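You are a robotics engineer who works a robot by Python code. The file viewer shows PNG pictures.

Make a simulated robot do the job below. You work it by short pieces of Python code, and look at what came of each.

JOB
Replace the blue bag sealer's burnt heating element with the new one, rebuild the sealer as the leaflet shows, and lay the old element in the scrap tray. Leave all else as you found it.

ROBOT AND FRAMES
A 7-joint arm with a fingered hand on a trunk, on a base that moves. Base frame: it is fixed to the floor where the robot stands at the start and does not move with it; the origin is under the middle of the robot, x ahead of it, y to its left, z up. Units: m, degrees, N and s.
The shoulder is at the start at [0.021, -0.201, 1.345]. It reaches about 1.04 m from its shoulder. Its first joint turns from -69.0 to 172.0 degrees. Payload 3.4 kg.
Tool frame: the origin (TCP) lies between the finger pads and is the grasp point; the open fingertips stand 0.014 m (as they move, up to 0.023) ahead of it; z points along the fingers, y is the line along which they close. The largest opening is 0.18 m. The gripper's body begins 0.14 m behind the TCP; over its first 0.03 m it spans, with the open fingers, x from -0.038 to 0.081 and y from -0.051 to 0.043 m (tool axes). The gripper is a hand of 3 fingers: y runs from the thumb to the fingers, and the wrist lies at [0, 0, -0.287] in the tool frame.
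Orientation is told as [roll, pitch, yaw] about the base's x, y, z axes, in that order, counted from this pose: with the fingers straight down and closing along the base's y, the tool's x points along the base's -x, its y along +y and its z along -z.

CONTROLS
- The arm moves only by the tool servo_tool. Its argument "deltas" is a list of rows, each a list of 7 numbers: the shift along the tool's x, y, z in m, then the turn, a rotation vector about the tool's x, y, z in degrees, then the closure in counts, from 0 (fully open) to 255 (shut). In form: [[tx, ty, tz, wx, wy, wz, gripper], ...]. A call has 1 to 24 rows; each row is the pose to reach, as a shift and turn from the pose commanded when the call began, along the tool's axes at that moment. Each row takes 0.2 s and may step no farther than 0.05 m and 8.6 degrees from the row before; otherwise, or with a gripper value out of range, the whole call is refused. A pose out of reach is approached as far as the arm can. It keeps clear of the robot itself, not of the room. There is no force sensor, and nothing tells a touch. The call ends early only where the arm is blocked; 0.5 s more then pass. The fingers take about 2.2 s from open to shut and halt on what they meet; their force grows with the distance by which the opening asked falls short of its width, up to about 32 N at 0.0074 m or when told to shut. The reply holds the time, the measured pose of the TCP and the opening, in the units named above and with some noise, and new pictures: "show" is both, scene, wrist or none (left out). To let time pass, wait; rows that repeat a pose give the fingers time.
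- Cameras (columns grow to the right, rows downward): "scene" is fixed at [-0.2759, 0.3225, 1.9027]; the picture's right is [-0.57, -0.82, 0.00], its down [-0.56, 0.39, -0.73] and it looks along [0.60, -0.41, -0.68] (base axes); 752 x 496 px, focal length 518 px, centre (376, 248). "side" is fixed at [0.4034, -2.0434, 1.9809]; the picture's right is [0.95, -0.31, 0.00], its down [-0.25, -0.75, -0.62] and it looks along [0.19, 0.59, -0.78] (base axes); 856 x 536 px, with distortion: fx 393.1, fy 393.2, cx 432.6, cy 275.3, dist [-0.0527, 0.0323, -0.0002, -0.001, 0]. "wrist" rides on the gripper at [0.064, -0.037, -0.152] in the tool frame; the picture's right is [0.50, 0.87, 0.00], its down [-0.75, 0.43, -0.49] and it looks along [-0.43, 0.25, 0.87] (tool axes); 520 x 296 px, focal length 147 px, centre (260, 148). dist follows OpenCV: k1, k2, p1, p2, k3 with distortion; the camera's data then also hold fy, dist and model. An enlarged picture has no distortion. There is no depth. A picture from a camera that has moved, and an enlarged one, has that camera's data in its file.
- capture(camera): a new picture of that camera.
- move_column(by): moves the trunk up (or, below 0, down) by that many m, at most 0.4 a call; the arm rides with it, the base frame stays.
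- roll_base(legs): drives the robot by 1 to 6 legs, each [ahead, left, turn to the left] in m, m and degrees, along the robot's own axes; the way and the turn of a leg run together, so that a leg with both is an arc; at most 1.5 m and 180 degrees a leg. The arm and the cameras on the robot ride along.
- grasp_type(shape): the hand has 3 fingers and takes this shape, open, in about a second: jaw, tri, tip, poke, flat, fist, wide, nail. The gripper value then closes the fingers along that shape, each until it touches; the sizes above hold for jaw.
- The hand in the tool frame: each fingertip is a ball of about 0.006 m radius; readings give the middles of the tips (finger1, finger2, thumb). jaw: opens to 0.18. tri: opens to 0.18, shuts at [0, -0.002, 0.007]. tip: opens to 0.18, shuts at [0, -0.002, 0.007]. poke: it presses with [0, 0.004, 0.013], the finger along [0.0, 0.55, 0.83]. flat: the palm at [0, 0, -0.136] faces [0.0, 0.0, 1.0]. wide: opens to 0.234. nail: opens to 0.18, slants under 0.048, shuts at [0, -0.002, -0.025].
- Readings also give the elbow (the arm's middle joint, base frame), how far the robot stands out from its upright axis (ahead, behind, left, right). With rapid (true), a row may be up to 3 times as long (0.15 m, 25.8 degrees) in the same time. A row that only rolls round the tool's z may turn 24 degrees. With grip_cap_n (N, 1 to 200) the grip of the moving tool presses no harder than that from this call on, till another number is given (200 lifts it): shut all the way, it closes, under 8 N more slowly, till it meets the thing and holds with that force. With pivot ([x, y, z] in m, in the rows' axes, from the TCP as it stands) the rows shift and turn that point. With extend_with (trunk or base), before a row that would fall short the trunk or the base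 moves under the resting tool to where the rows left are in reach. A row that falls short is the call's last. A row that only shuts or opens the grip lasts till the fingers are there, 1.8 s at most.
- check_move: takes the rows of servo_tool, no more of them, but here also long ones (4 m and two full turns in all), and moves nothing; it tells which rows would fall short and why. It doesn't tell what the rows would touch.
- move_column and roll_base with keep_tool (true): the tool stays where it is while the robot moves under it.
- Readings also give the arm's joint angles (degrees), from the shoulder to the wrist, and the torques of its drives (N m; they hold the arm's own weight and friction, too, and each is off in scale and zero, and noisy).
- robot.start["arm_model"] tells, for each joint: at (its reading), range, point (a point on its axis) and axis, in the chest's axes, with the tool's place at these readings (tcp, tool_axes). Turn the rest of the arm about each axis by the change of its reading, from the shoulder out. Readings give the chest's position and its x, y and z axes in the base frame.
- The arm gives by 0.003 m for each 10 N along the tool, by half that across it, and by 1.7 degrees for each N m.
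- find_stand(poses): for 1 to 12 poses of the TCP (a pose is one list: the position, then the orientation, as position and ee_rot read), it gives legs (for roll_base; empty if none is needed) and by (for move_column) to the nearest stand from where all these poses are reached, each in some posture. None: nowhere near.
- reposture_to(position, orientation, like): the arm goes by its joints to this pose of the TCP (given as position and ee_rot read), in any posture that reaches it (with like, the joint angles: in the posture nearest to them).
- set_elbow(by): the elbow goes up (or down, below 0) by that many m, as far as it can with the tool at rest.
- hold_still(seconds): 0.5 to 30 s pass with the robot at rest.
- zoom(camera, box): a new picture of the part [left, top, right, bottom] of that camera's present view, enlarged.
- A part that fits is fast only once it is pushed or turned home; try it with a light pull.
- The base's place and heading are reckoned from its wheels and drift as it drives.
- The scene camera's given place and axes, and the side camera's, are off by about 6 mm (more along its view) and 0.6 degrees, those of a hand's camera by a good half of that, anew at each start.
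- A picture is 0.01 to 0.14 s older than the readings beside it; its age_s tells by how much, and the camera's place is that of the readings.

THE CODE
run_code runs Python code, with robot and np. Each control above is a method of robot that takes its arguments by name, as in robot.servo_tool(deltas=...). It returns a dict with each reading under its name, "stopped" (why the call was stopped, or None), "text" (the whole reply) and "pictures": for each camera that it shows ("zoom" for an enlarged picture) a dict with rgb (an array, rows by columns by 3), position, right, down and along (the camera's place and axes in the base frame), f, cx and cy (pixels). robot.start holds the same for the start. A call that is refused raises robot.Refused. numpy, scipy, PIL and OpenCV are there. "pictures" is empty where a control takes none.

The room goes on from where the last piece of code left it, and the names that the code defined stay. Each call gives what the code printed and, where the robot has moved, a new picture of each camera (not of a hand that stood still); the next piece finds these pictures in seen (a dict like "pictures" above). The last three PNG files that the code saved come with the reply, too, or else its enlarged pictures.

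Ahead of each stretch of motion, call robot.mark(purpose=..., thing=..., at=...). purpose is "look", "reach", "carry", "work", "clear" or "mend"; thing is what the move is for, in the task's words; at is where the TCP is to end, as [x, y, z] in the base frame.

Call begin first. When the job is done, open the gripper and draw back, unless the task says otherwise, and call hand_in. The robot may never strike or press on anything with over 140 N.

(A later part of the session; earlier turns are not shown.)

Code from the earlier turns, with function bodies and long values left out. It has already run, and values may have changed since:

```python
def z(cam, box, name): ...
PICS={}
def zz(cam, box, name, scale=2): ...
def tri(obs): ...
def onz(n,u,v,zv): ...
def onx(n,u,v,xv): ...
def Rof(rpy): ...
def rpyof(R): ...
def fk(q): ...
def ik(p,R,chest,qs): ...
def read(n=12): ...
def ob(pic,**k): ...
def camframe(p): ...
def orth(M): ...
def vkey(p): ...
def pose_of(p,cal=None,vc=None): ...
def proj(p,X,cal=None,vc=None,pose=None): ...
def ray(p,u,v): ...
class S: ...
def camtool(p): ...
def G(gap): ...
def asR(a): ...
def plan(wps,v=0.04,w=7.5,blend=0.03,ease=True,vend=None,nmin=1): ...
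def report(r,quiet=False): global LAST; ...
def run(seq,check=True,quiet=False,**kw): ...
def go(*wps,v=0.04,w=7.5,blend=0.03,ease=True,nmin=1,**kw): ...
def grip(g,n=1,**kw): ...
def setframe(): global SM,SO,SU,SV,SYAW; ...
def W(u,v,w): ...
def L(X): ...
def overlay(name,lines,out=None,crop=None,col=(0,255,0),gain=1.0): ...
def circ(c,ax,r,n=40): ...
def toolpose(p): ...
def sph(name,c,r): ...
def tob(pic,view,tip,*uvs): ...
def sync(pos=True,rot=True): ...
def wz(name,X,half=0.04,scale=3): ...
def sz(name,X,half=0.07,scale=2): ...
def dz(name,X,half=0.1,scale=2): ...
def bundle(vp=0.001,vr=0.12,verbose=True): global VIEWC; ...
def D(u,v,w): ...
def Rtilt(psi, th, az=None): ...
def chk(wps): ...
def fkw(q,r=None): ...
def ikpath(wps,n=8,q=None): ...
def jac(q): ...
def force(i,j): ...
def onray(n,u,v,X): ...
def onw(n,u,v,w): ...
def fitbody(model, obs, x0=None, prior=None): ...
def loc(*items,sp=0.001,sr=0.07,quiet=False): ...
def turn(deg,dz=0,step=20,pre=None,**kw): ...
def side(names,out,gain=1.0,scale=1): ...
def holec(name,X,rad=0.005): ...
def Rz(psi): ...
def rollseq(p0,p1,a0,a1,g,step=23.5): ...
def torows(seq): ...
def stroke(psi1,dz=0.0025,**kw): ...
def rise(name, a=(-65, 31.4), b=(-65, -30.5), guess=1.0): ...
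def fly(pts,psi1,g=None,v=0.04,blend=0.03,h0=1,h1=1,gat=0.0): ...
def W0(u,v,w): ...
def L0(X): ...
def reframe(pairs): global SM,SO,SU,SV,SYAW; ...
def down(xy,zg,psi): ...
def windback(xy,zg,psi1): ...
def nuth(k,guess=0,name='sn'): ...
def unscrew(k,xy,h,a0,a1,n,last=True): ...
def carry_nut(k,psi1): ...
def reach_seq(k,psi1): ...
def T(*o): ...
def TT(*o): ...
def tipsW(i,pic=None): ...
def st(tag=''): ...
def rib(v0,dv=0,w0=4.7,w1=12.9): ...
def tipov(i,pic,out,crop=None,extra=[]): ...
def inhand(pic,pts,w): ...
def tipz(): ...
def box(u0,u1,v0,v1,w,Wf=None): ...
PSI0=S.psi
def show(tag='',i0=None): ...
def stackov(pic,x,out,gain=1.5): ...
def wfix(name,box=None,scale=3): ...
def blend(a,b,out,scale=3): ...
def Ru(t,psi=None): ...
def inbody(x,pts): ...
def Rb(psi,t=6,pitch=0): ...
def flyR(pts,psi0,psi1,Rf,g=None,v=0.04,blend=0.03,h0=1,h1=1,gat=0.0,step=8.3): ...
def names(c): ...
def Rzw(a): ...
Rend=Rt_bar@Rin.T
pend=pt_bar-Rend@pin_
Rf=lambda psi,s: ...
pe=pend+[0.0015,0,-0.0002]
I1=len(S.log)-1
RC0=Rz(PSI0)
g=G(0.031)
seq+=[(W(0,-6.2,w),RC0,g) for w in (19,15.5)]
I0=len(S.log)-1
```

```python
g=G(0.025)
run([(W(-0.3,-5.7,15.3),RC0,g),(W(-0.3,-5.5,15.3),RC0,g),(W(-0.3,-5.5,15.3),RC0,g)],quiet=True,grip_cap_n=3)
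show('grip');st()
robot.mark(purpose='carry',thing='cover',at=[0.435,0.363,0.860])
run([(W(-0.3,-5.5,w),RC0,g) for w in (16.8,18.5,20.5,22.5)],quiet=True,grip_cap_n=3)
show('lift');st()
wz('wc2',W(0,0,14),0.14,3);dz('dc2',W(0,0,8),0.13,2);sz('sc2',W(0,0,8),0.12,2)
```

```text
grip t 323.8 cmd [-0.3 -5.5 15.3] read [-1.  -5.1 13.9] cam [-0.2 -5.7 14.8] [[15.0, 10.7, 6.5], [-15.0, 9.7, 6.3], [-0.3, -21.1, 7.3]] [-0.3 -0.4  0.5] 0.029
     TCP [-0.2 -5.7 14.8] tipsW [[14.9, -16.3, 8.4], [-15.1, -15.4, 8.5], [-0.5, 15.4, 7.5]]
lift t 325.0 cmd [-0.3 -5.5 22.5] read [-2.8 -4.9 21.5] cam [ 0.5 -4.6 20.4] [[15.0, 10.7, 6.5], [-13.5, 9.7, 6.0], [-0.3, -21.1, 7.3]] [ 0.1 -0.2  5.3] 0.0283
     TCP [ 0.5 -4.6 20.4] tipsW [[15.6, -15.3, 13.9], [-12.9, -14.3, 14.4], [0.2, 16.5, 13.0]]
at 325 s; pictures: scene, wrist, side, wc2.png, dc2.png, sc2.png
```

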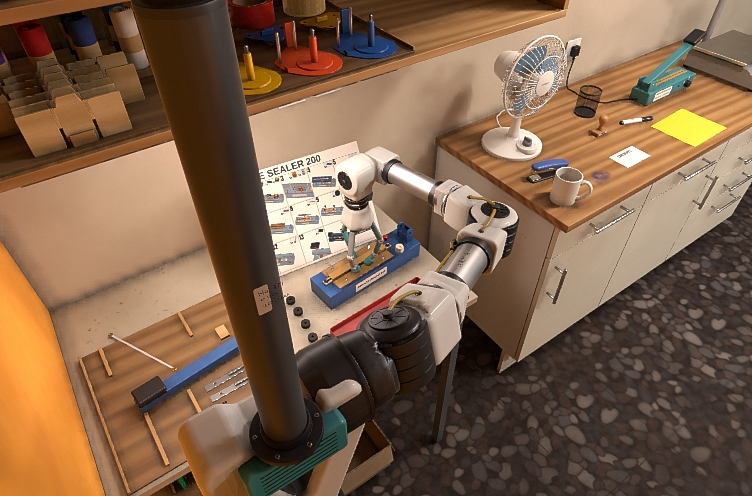

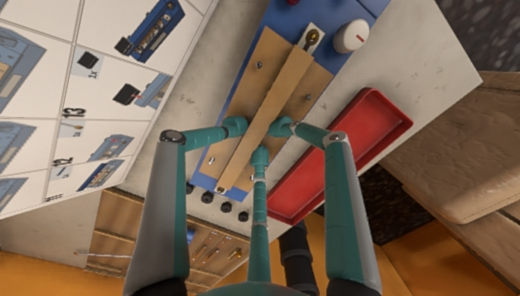

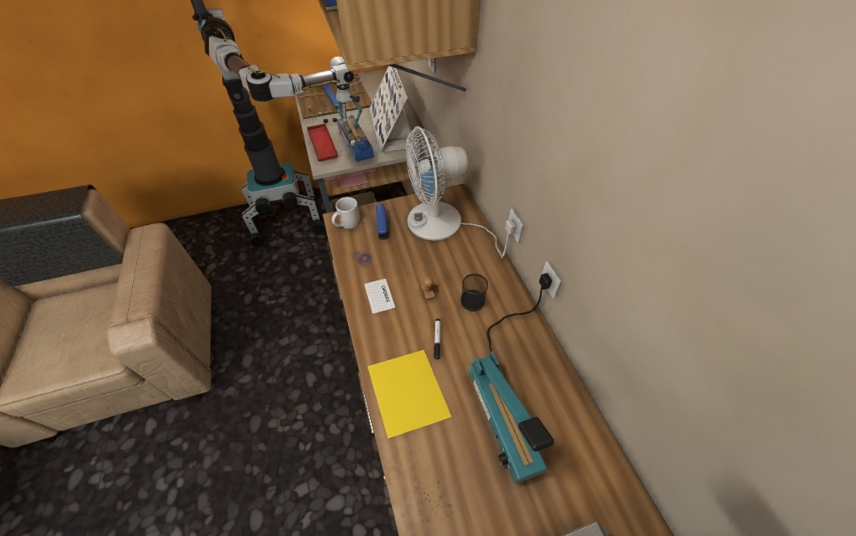

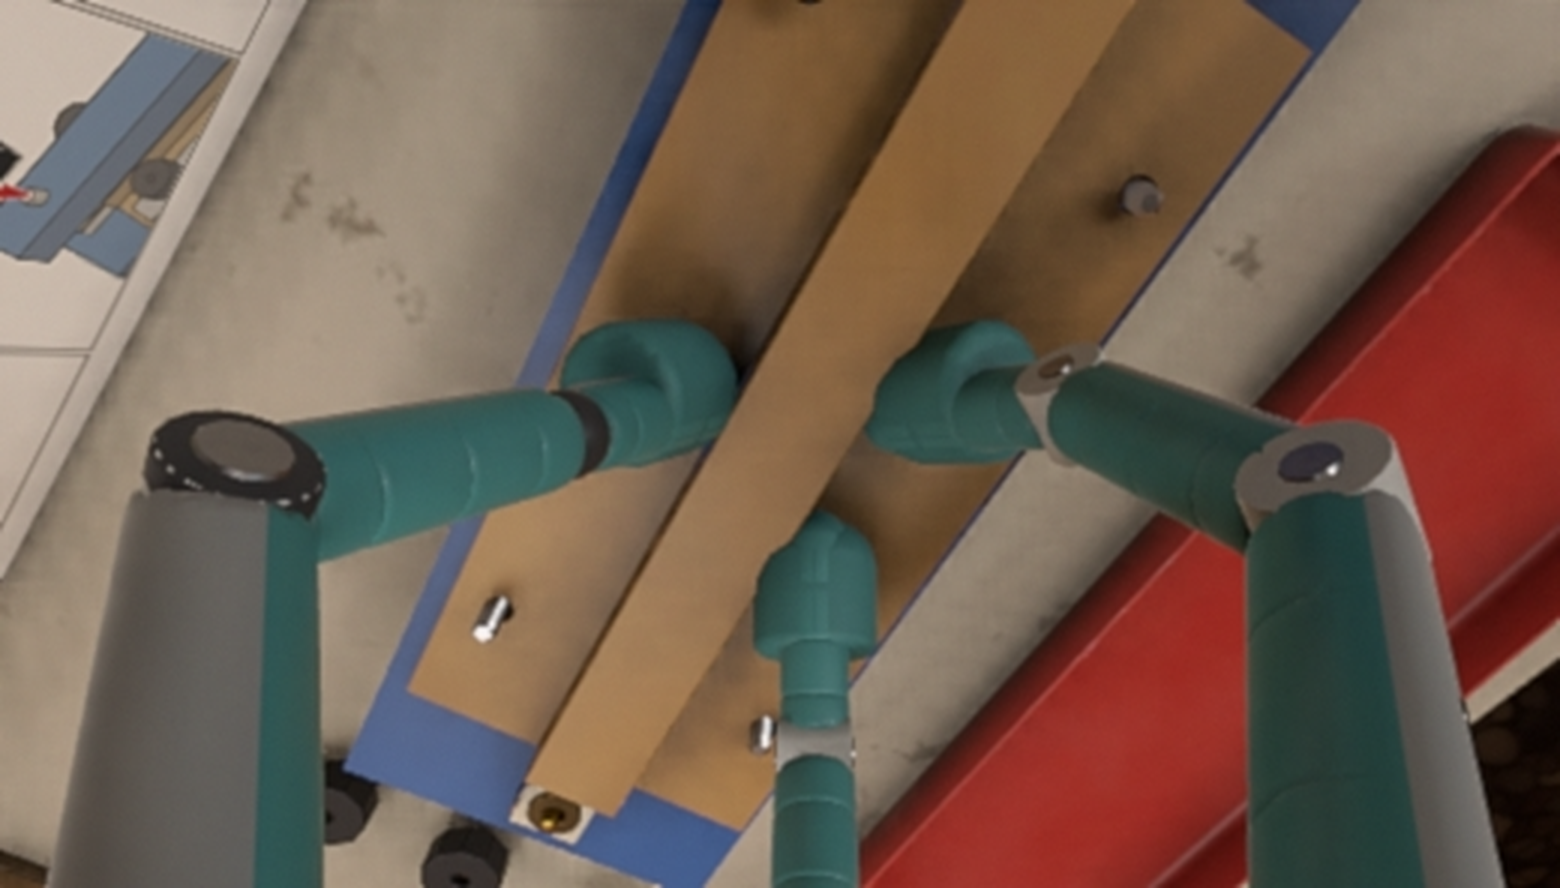

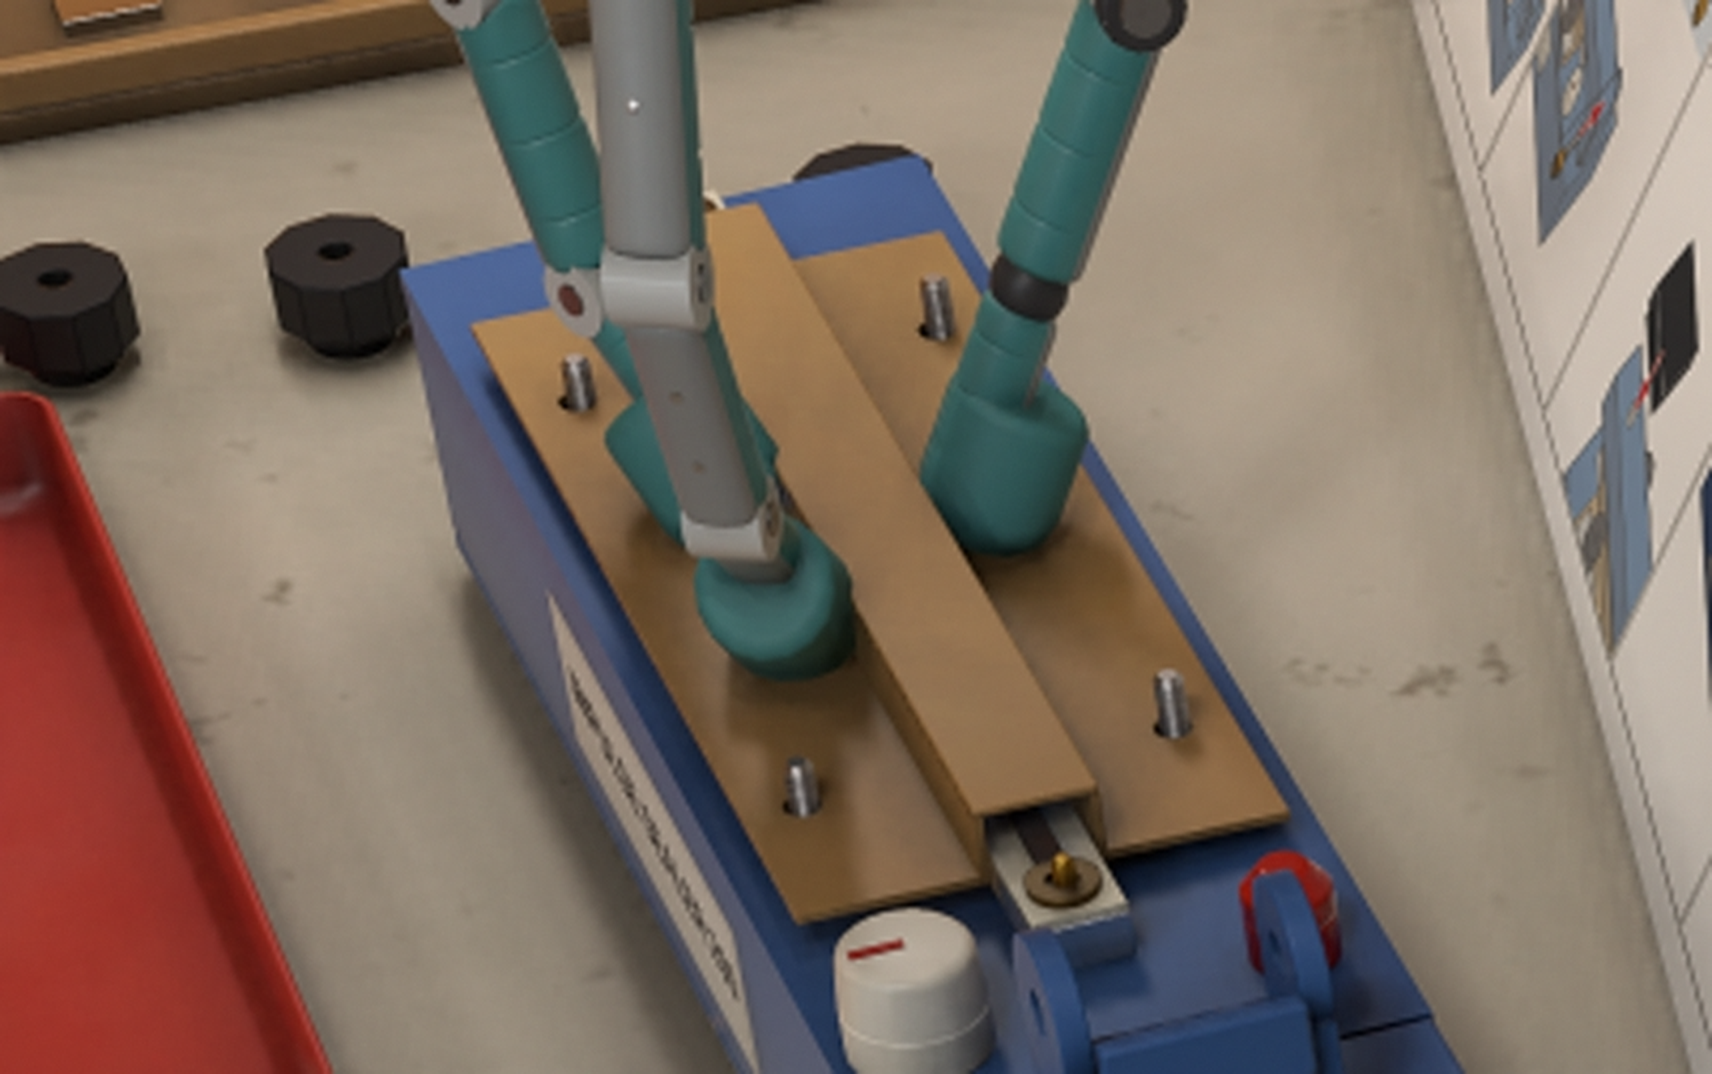

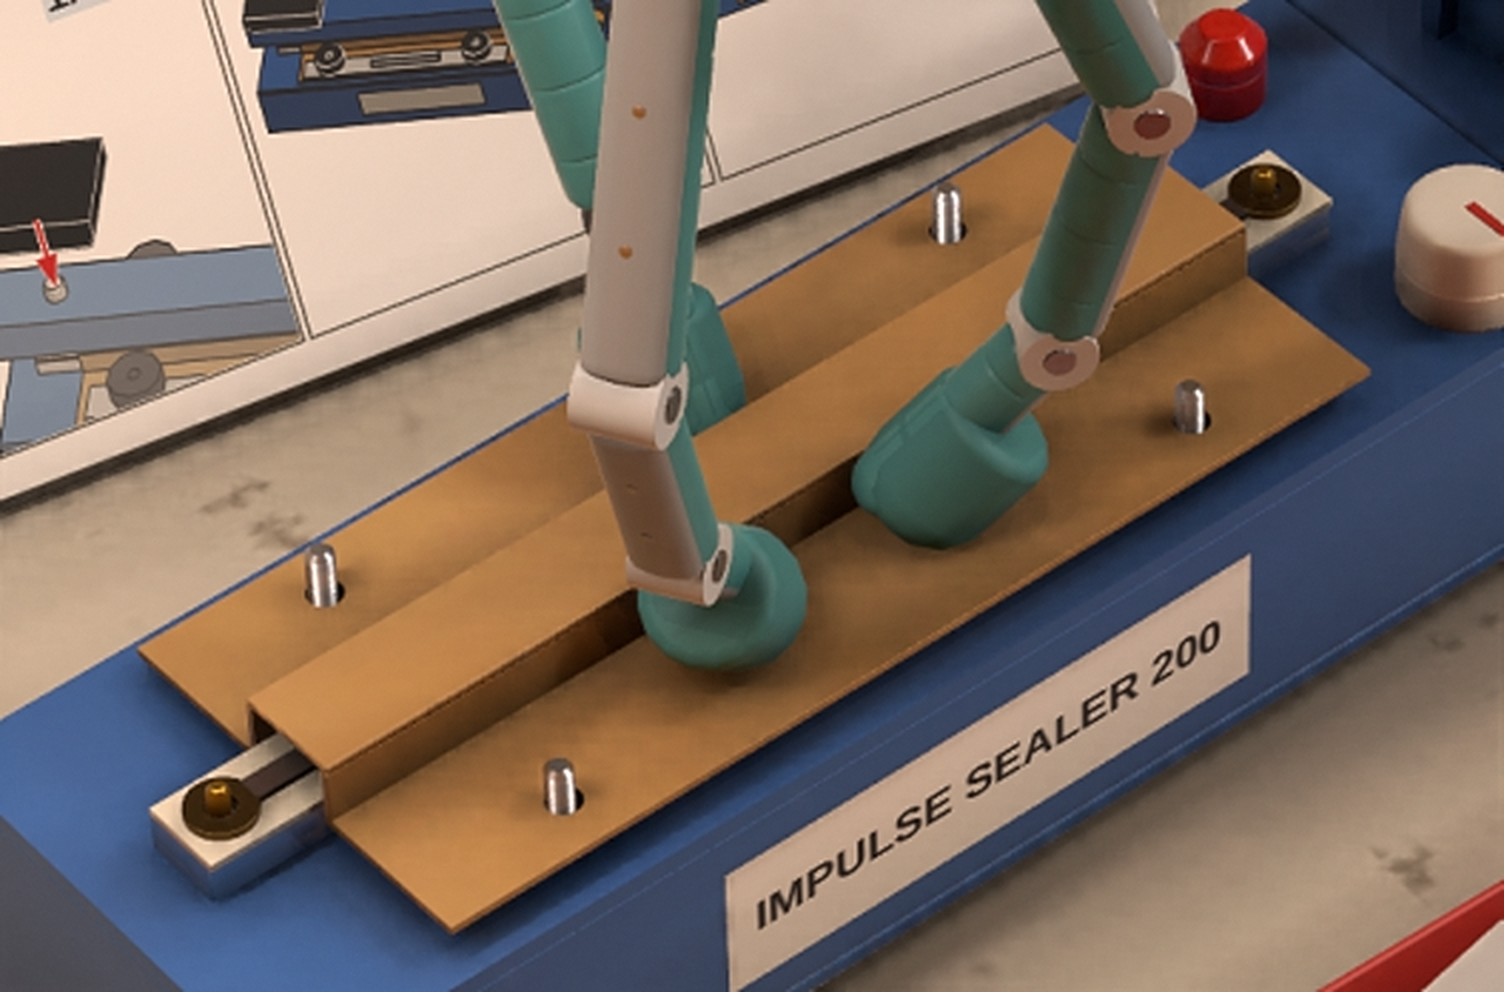

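```python
g=S.g;RCV=Rz(91.6);pc_=np.array([0.4295,0.363,0.8592])
lift=[(W(-0.3,-5.5,w),RC0,g) for w in (24.5,27,30,33.5,38)]
p0=S.p;S.p=lift[-1][0]
seq=plan([(W(-6,-7,54),RC0,g),(np.array([0.50,0.08,0.935]),Rz(93.5),g),(pc_+[0,-0.01,0.055],RCV,g),(pc_+[0,0,0.005],RCV,g)],v=[0.02,0.04,0.04,0.02],blend=0.04)
S.p=p0
seq=lift+seq;print(len(seq))
robot.mark(purpose='carry',thing='cover',at=[float(x) for x in pc_])
run(seq,quiet=False,grip_cap_n=3);S.psi=91.6
wz('wc3',pc_,0.2,3);dz('dc3',pc_,0.16,2);sz('sc3',W(0,0,8),0.125,2)
```

```text
25
t 330.8 stop None | cmd [0.4295 0.363  0.8642] [ 0.   0.  91.6] | read-cmd [-1.2  1.7  0.2] cam-cmd [-2.2 -1.3 -0.5] [0.28 0.19 0.16]
  gap 0.0271 tips [[13.3, 10.0, 6.1], [-13.9, 9.2, 7.1], [-0.3, -21.1, 7.3]] q [68.9, 10.4, -81.9, 98.6, -111.6, 96.6, 83.6] tq [19.16, -2.25, 8.62, 3.74, 0.89, 0.0, -0.09]
at 331 s; pictures: scene, wrist, side, wc3.png, dc3.png, sc3.png
```

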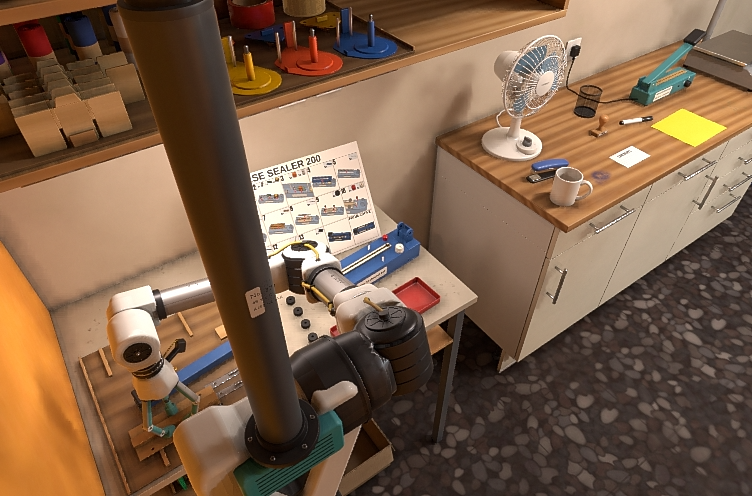

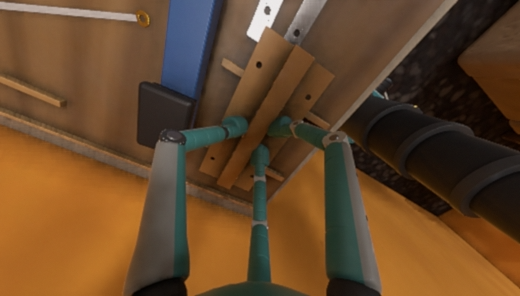

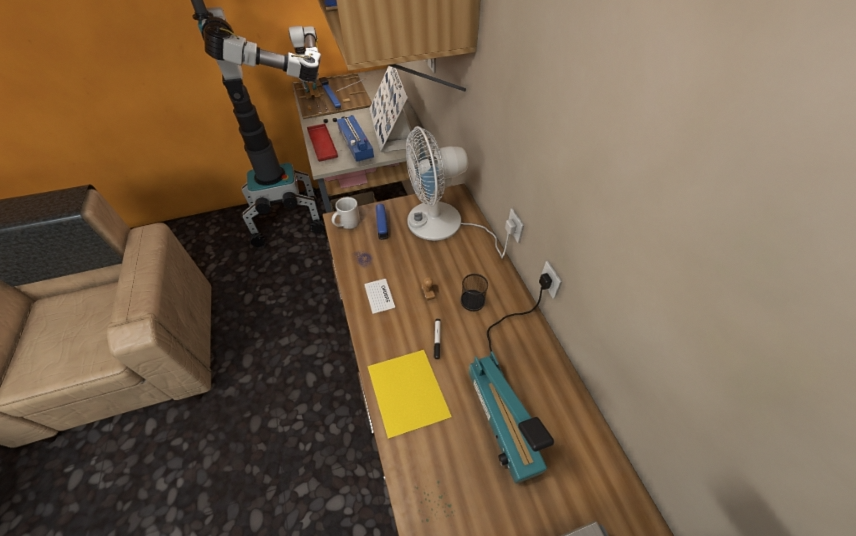

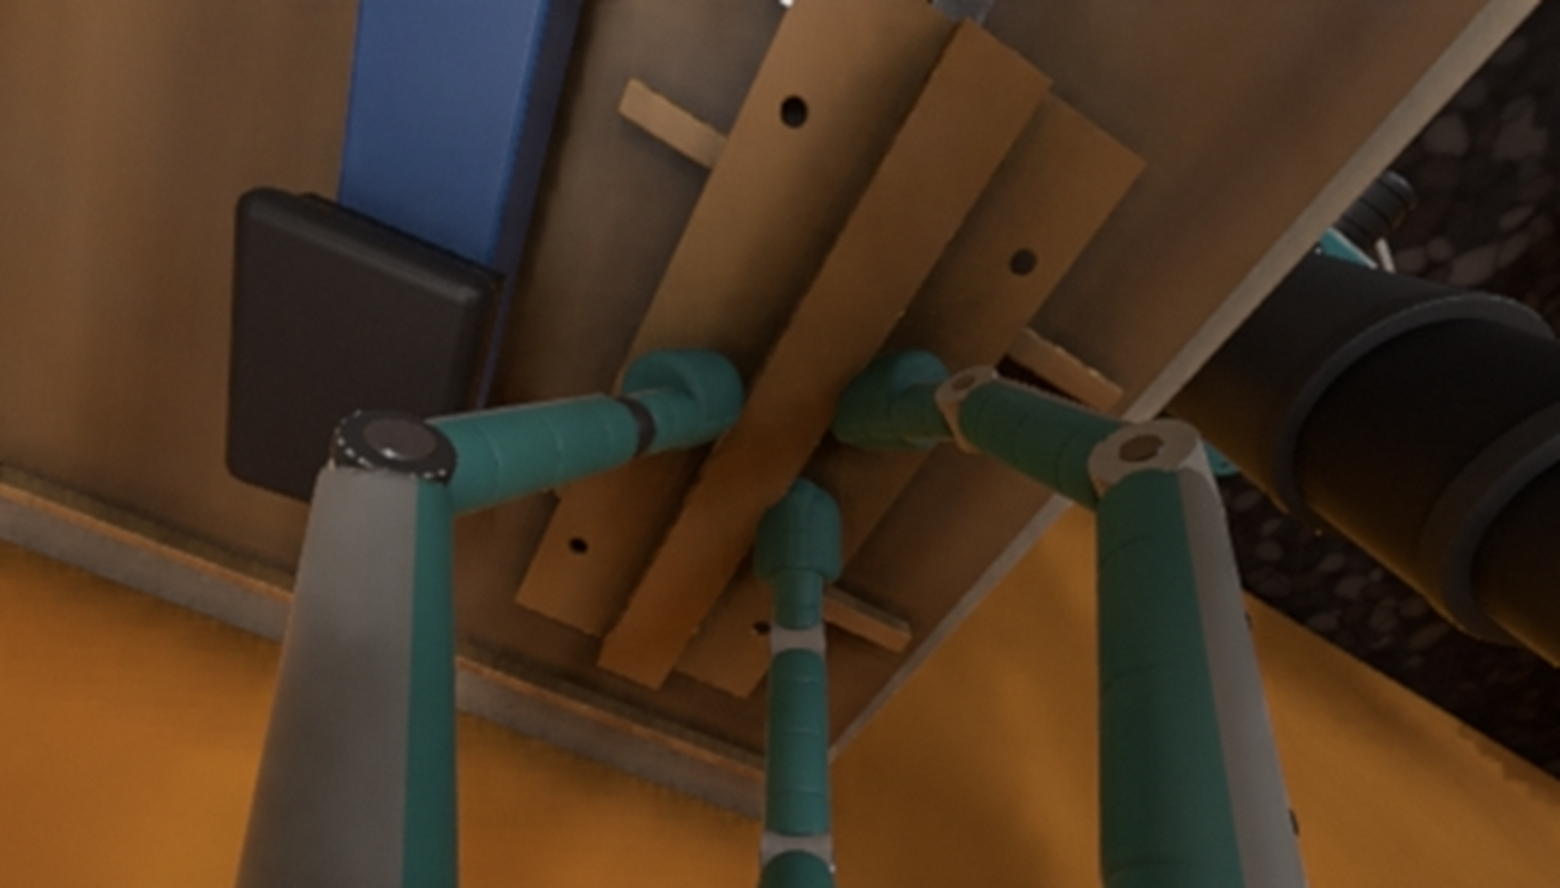

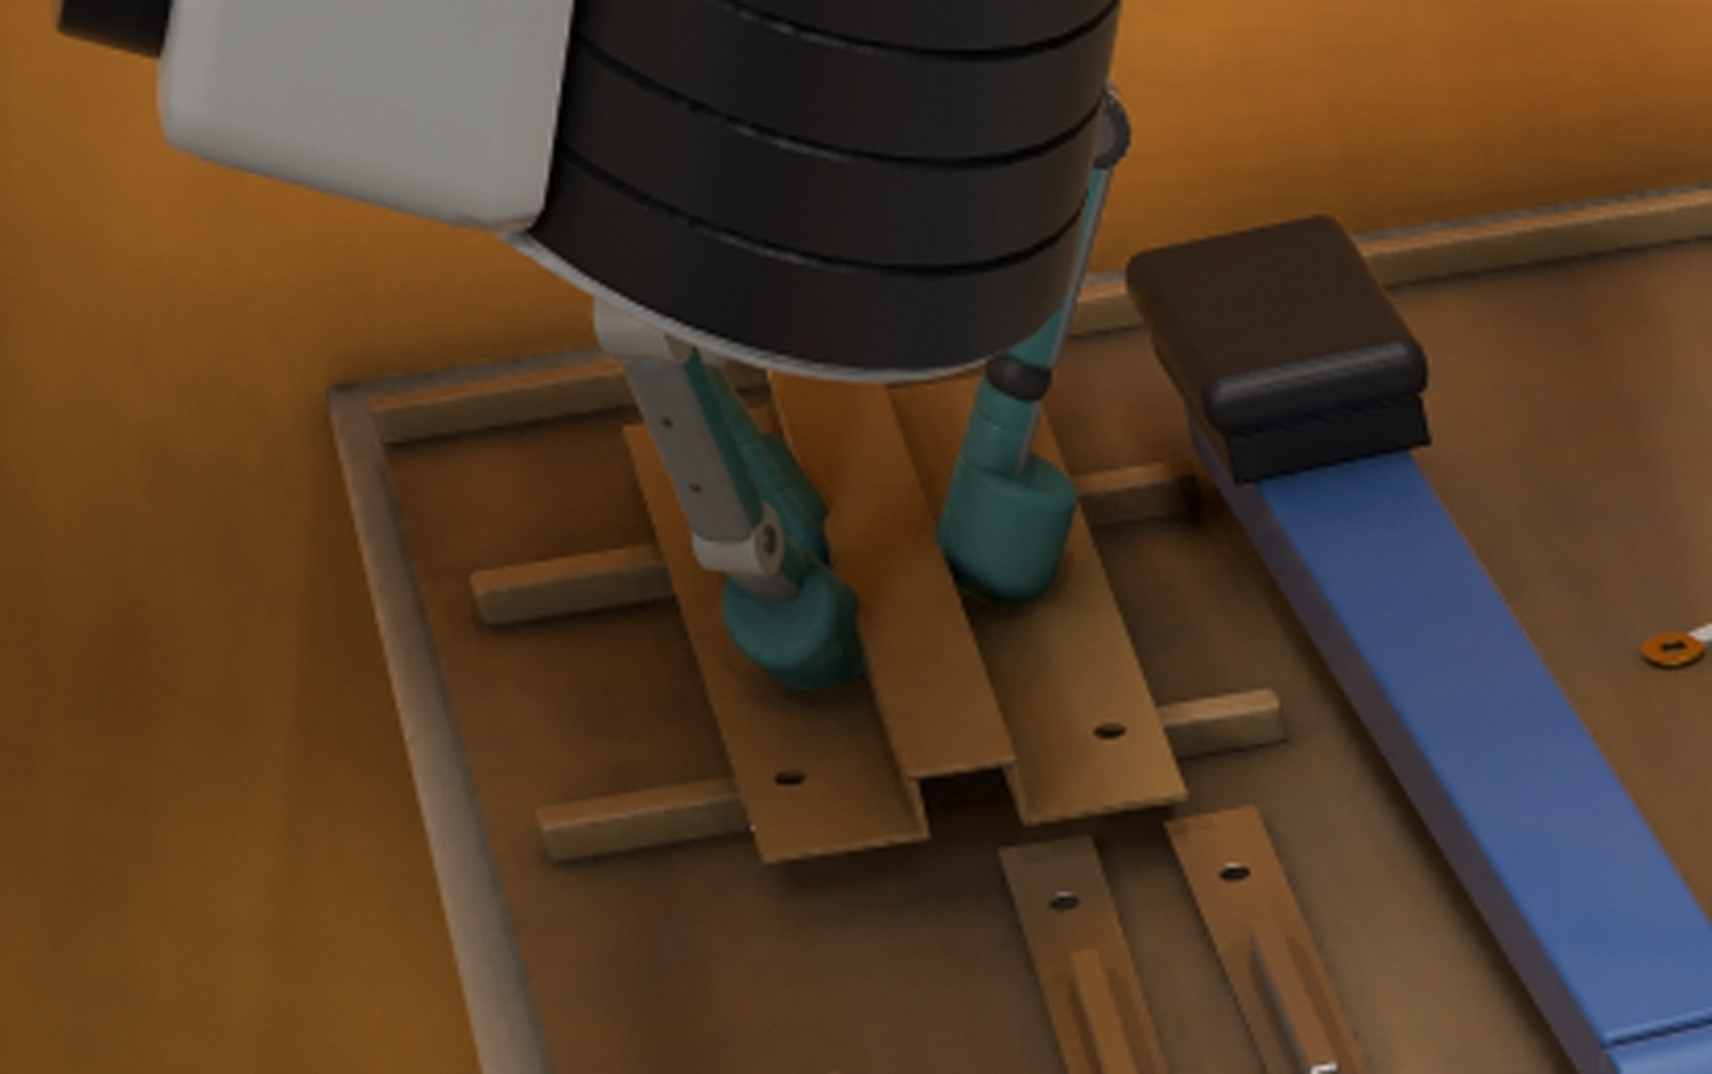

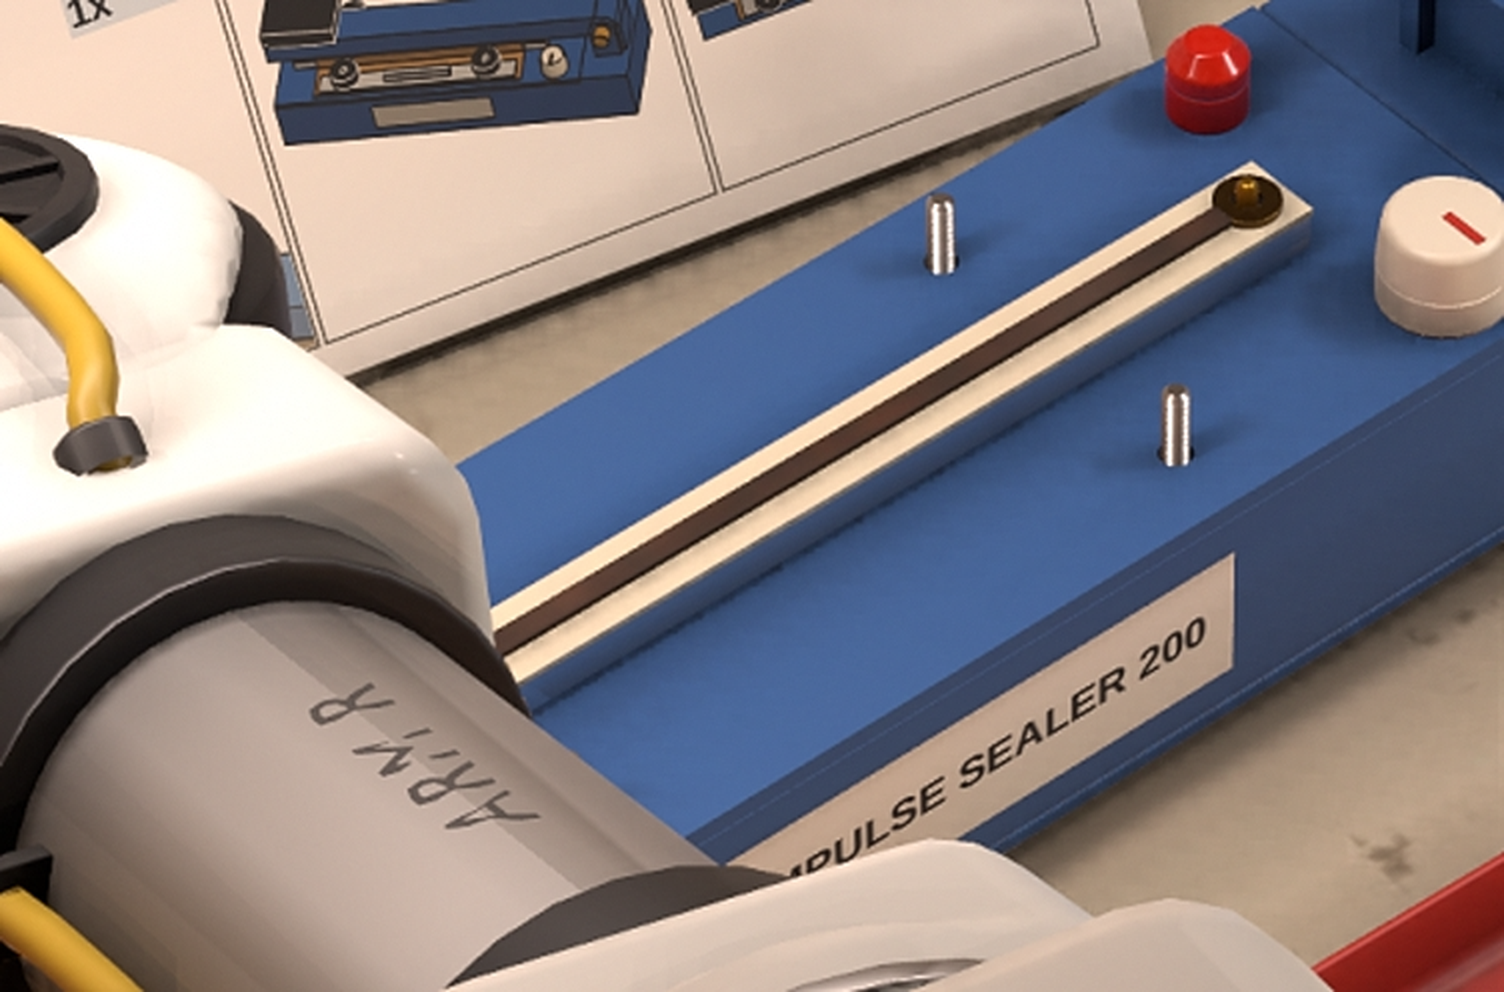

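```python
g=S.g
run([(pc_+[0,0,0.002],RCV,g),(pc_+[0,0,0.0002],RCV,g)],quiet=True)
robot.mark(purpose='clear',thing='cover',at=[float(x) for x in pc_+[0,0,0.03]])
g=G(0.034)
run([(pc_+[0,0,0.0002],RCV,g),(pc_+[0,0,0.003],RCV,g),(pc_+[0,0,0.013],RCV,g),(pc_+[0,0,0.03],RCV,g)],quiet=False)
COV_SET=pc_.copy()
wz('wc4',pc_,0.24,3);dz('dc4',pc_,0.16,2);dz('de0',W(0,0,8),0.11,2)
```

```text
t 333.2 stop None | cmd [0.4295 0.363  0.8892] [ 0.   0.  91.6] | read-cmd [-2.  -0.1 -0.7] cam-cmd [-3.2 -0.4 -1. ] [0.3  0.06 0.22]
  gap 0.0349 tips [[19.8, 12.8, 7.5], [-20.2, 11.4, 5.9], [0.0, -22.5, 6.8]] q [70.6, 10.1, -80.5, 99.6, -109.6, 98.5, 84.5] tq [20.21, -1.96, 9.0, 3.6, 1.06, 0.18, -0.04]
at 333 s; pictures: scene, wrist, side, wc4.png, dc4.png, de0.png
```

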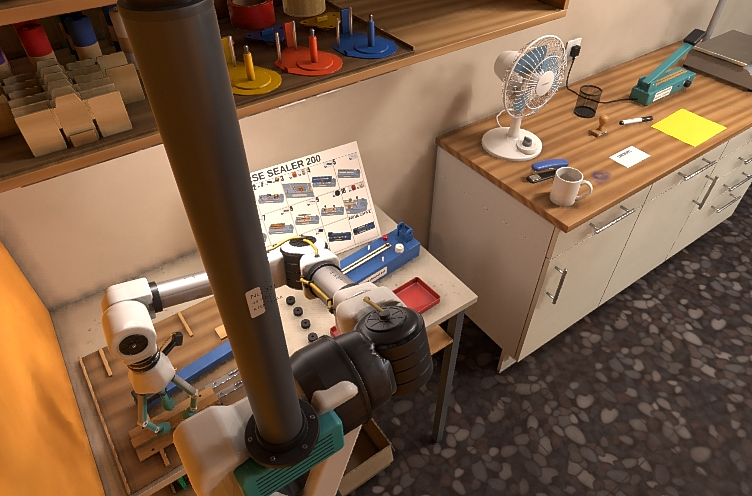

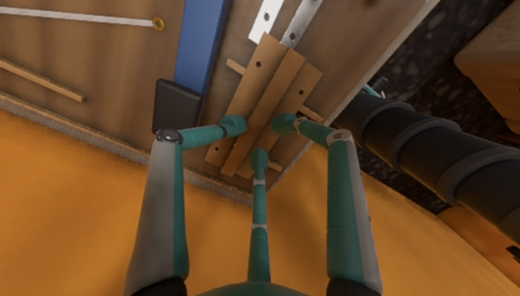

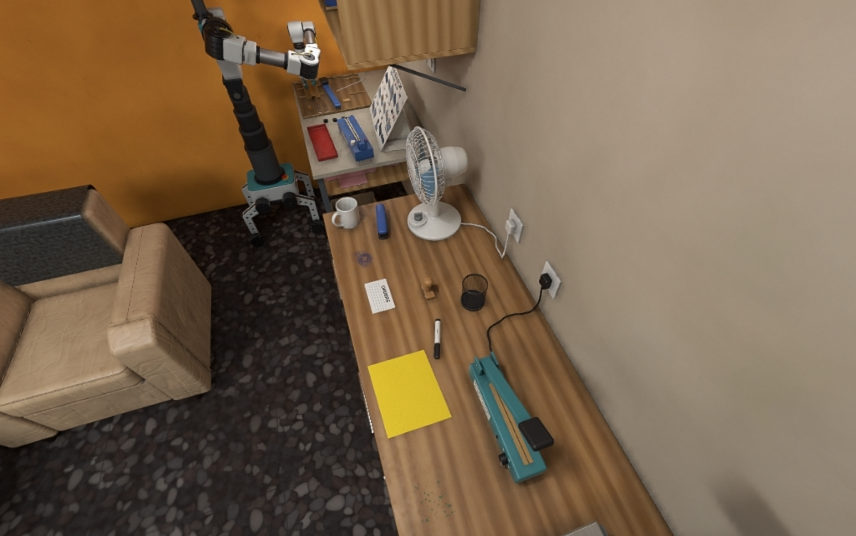

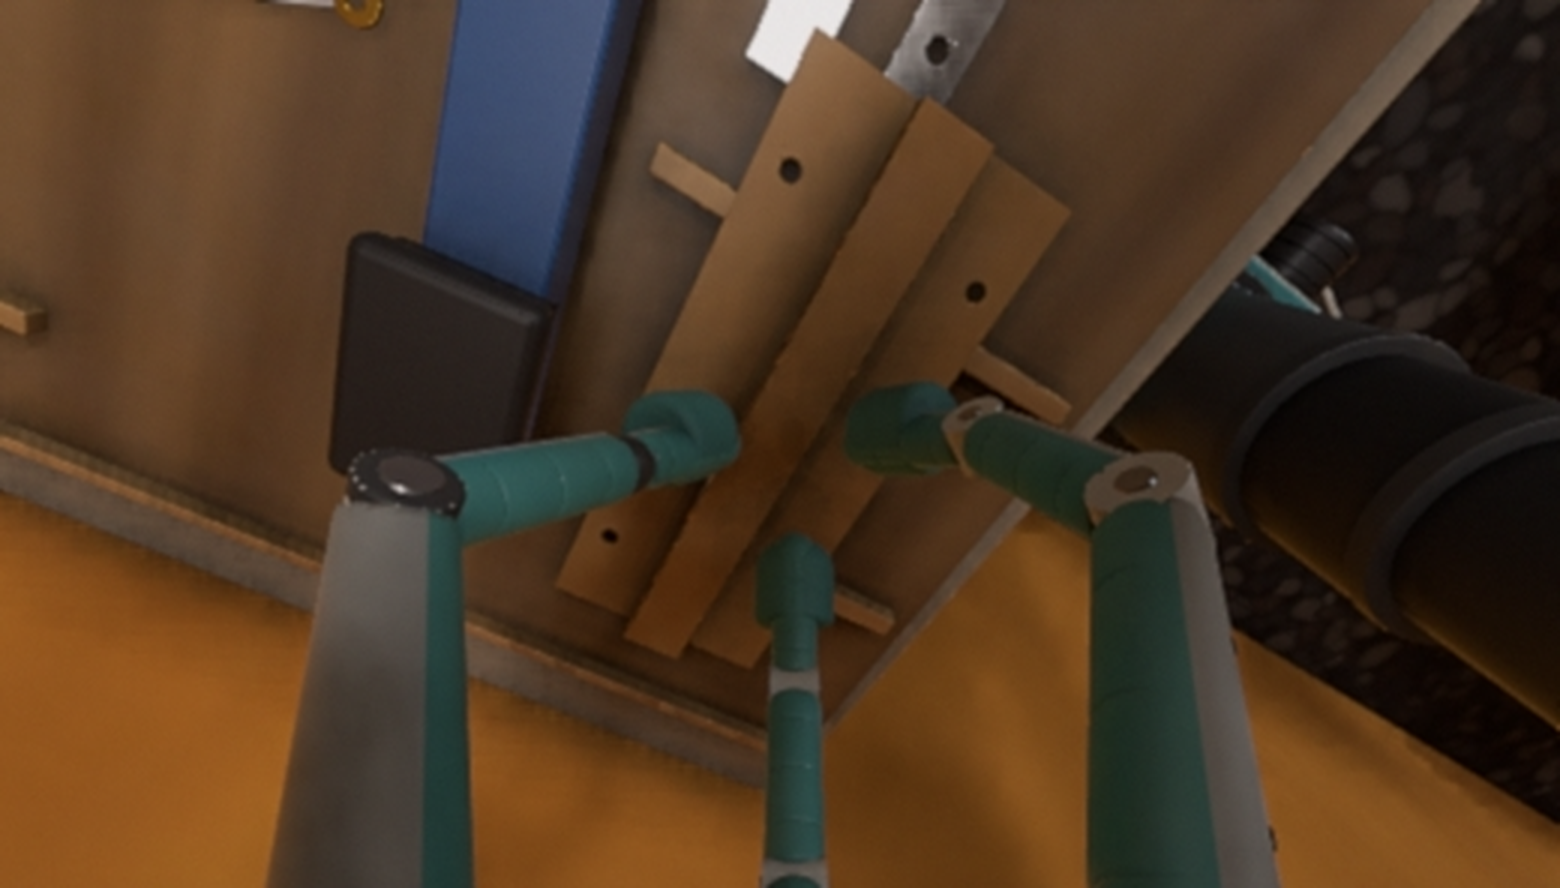

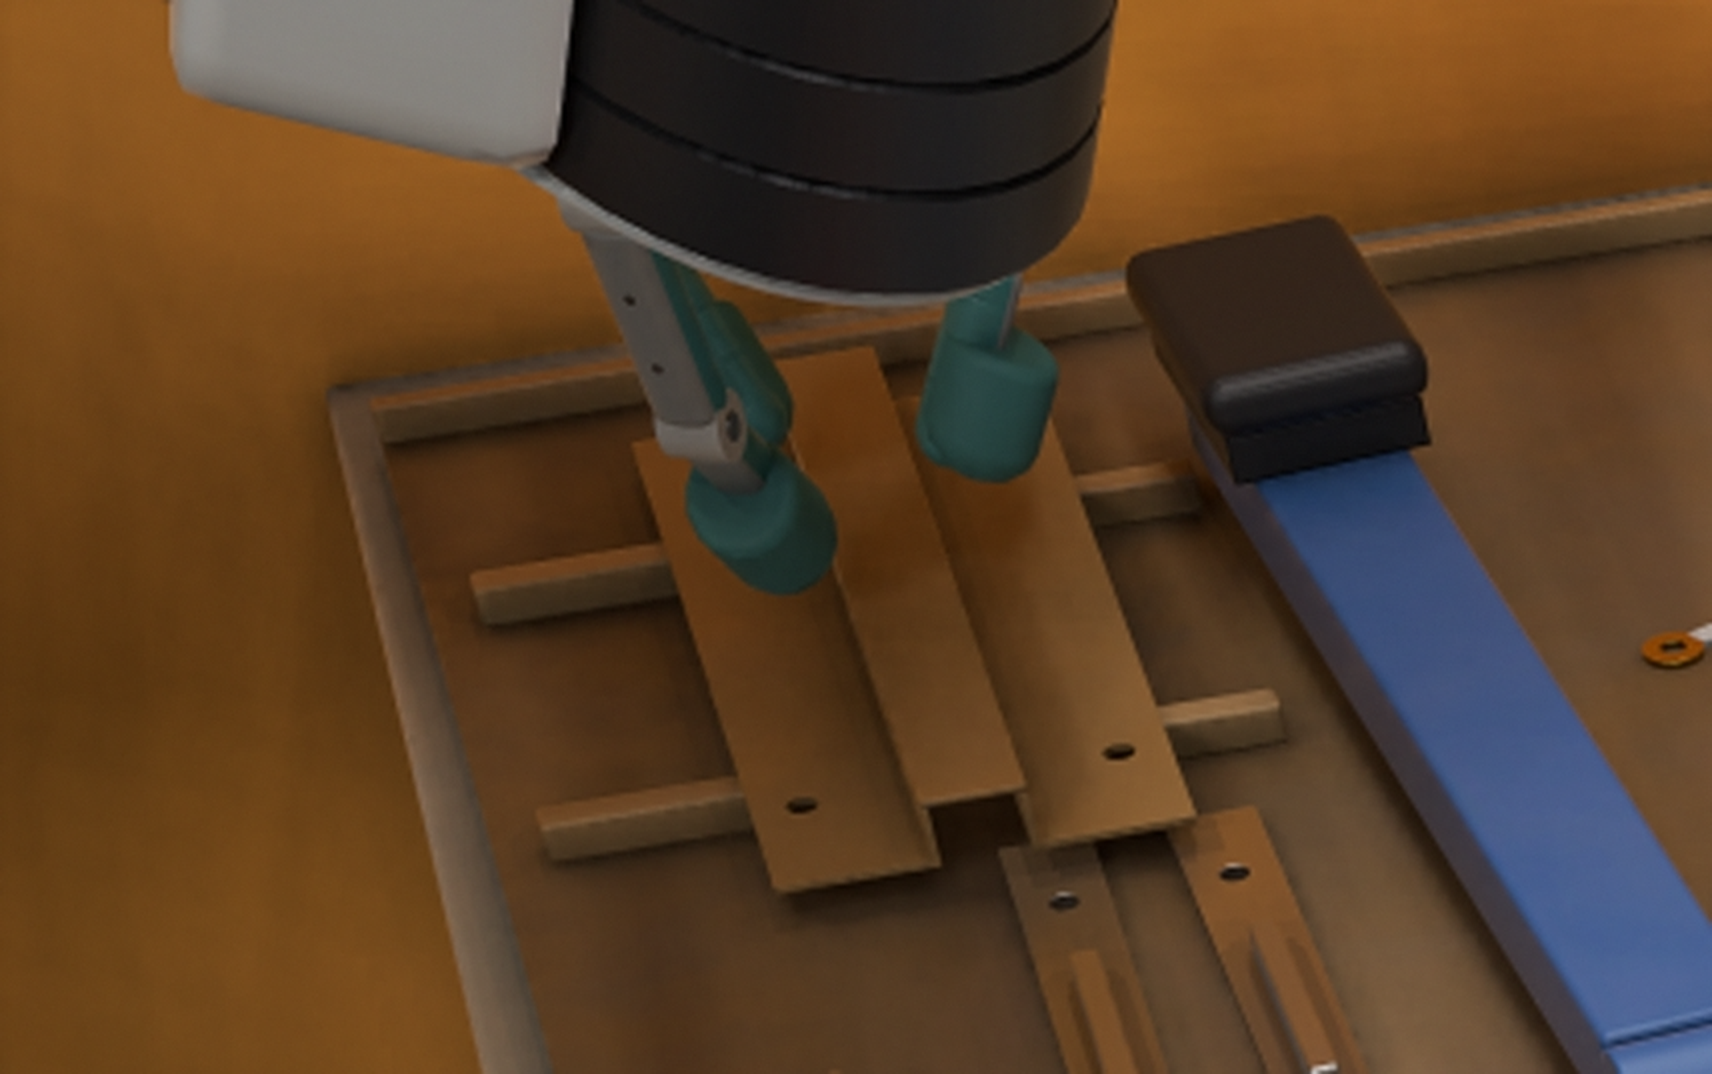

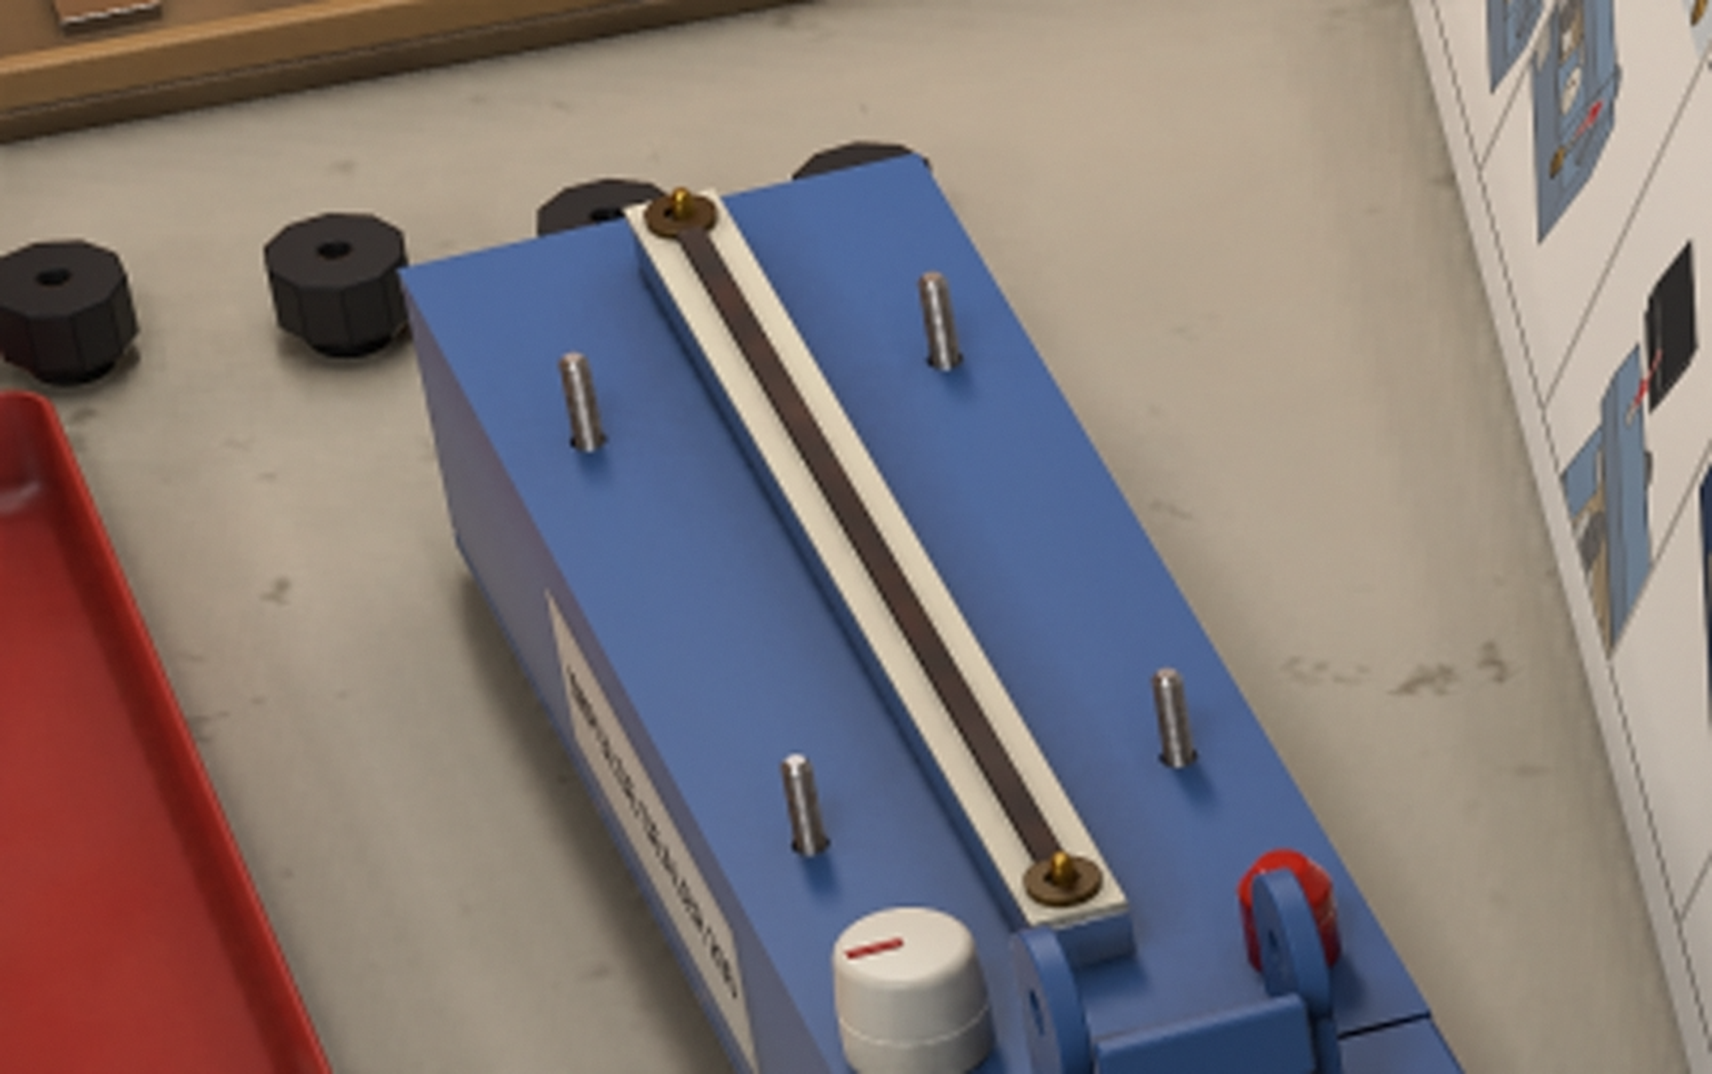

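```python
dz('de1',W(85,0,10),0.045,2);sz('se1',W(85,0,10),0.05,2);dz('dn1',np.array([0.61,0.338,0.836]),0.05,2)
print([k for k in PICS if 'n' in k[:2]][:60])
```

```text
['sn', 'dn1']
at 333 s; pictures: de1.png, se1.png, dn1.png
```

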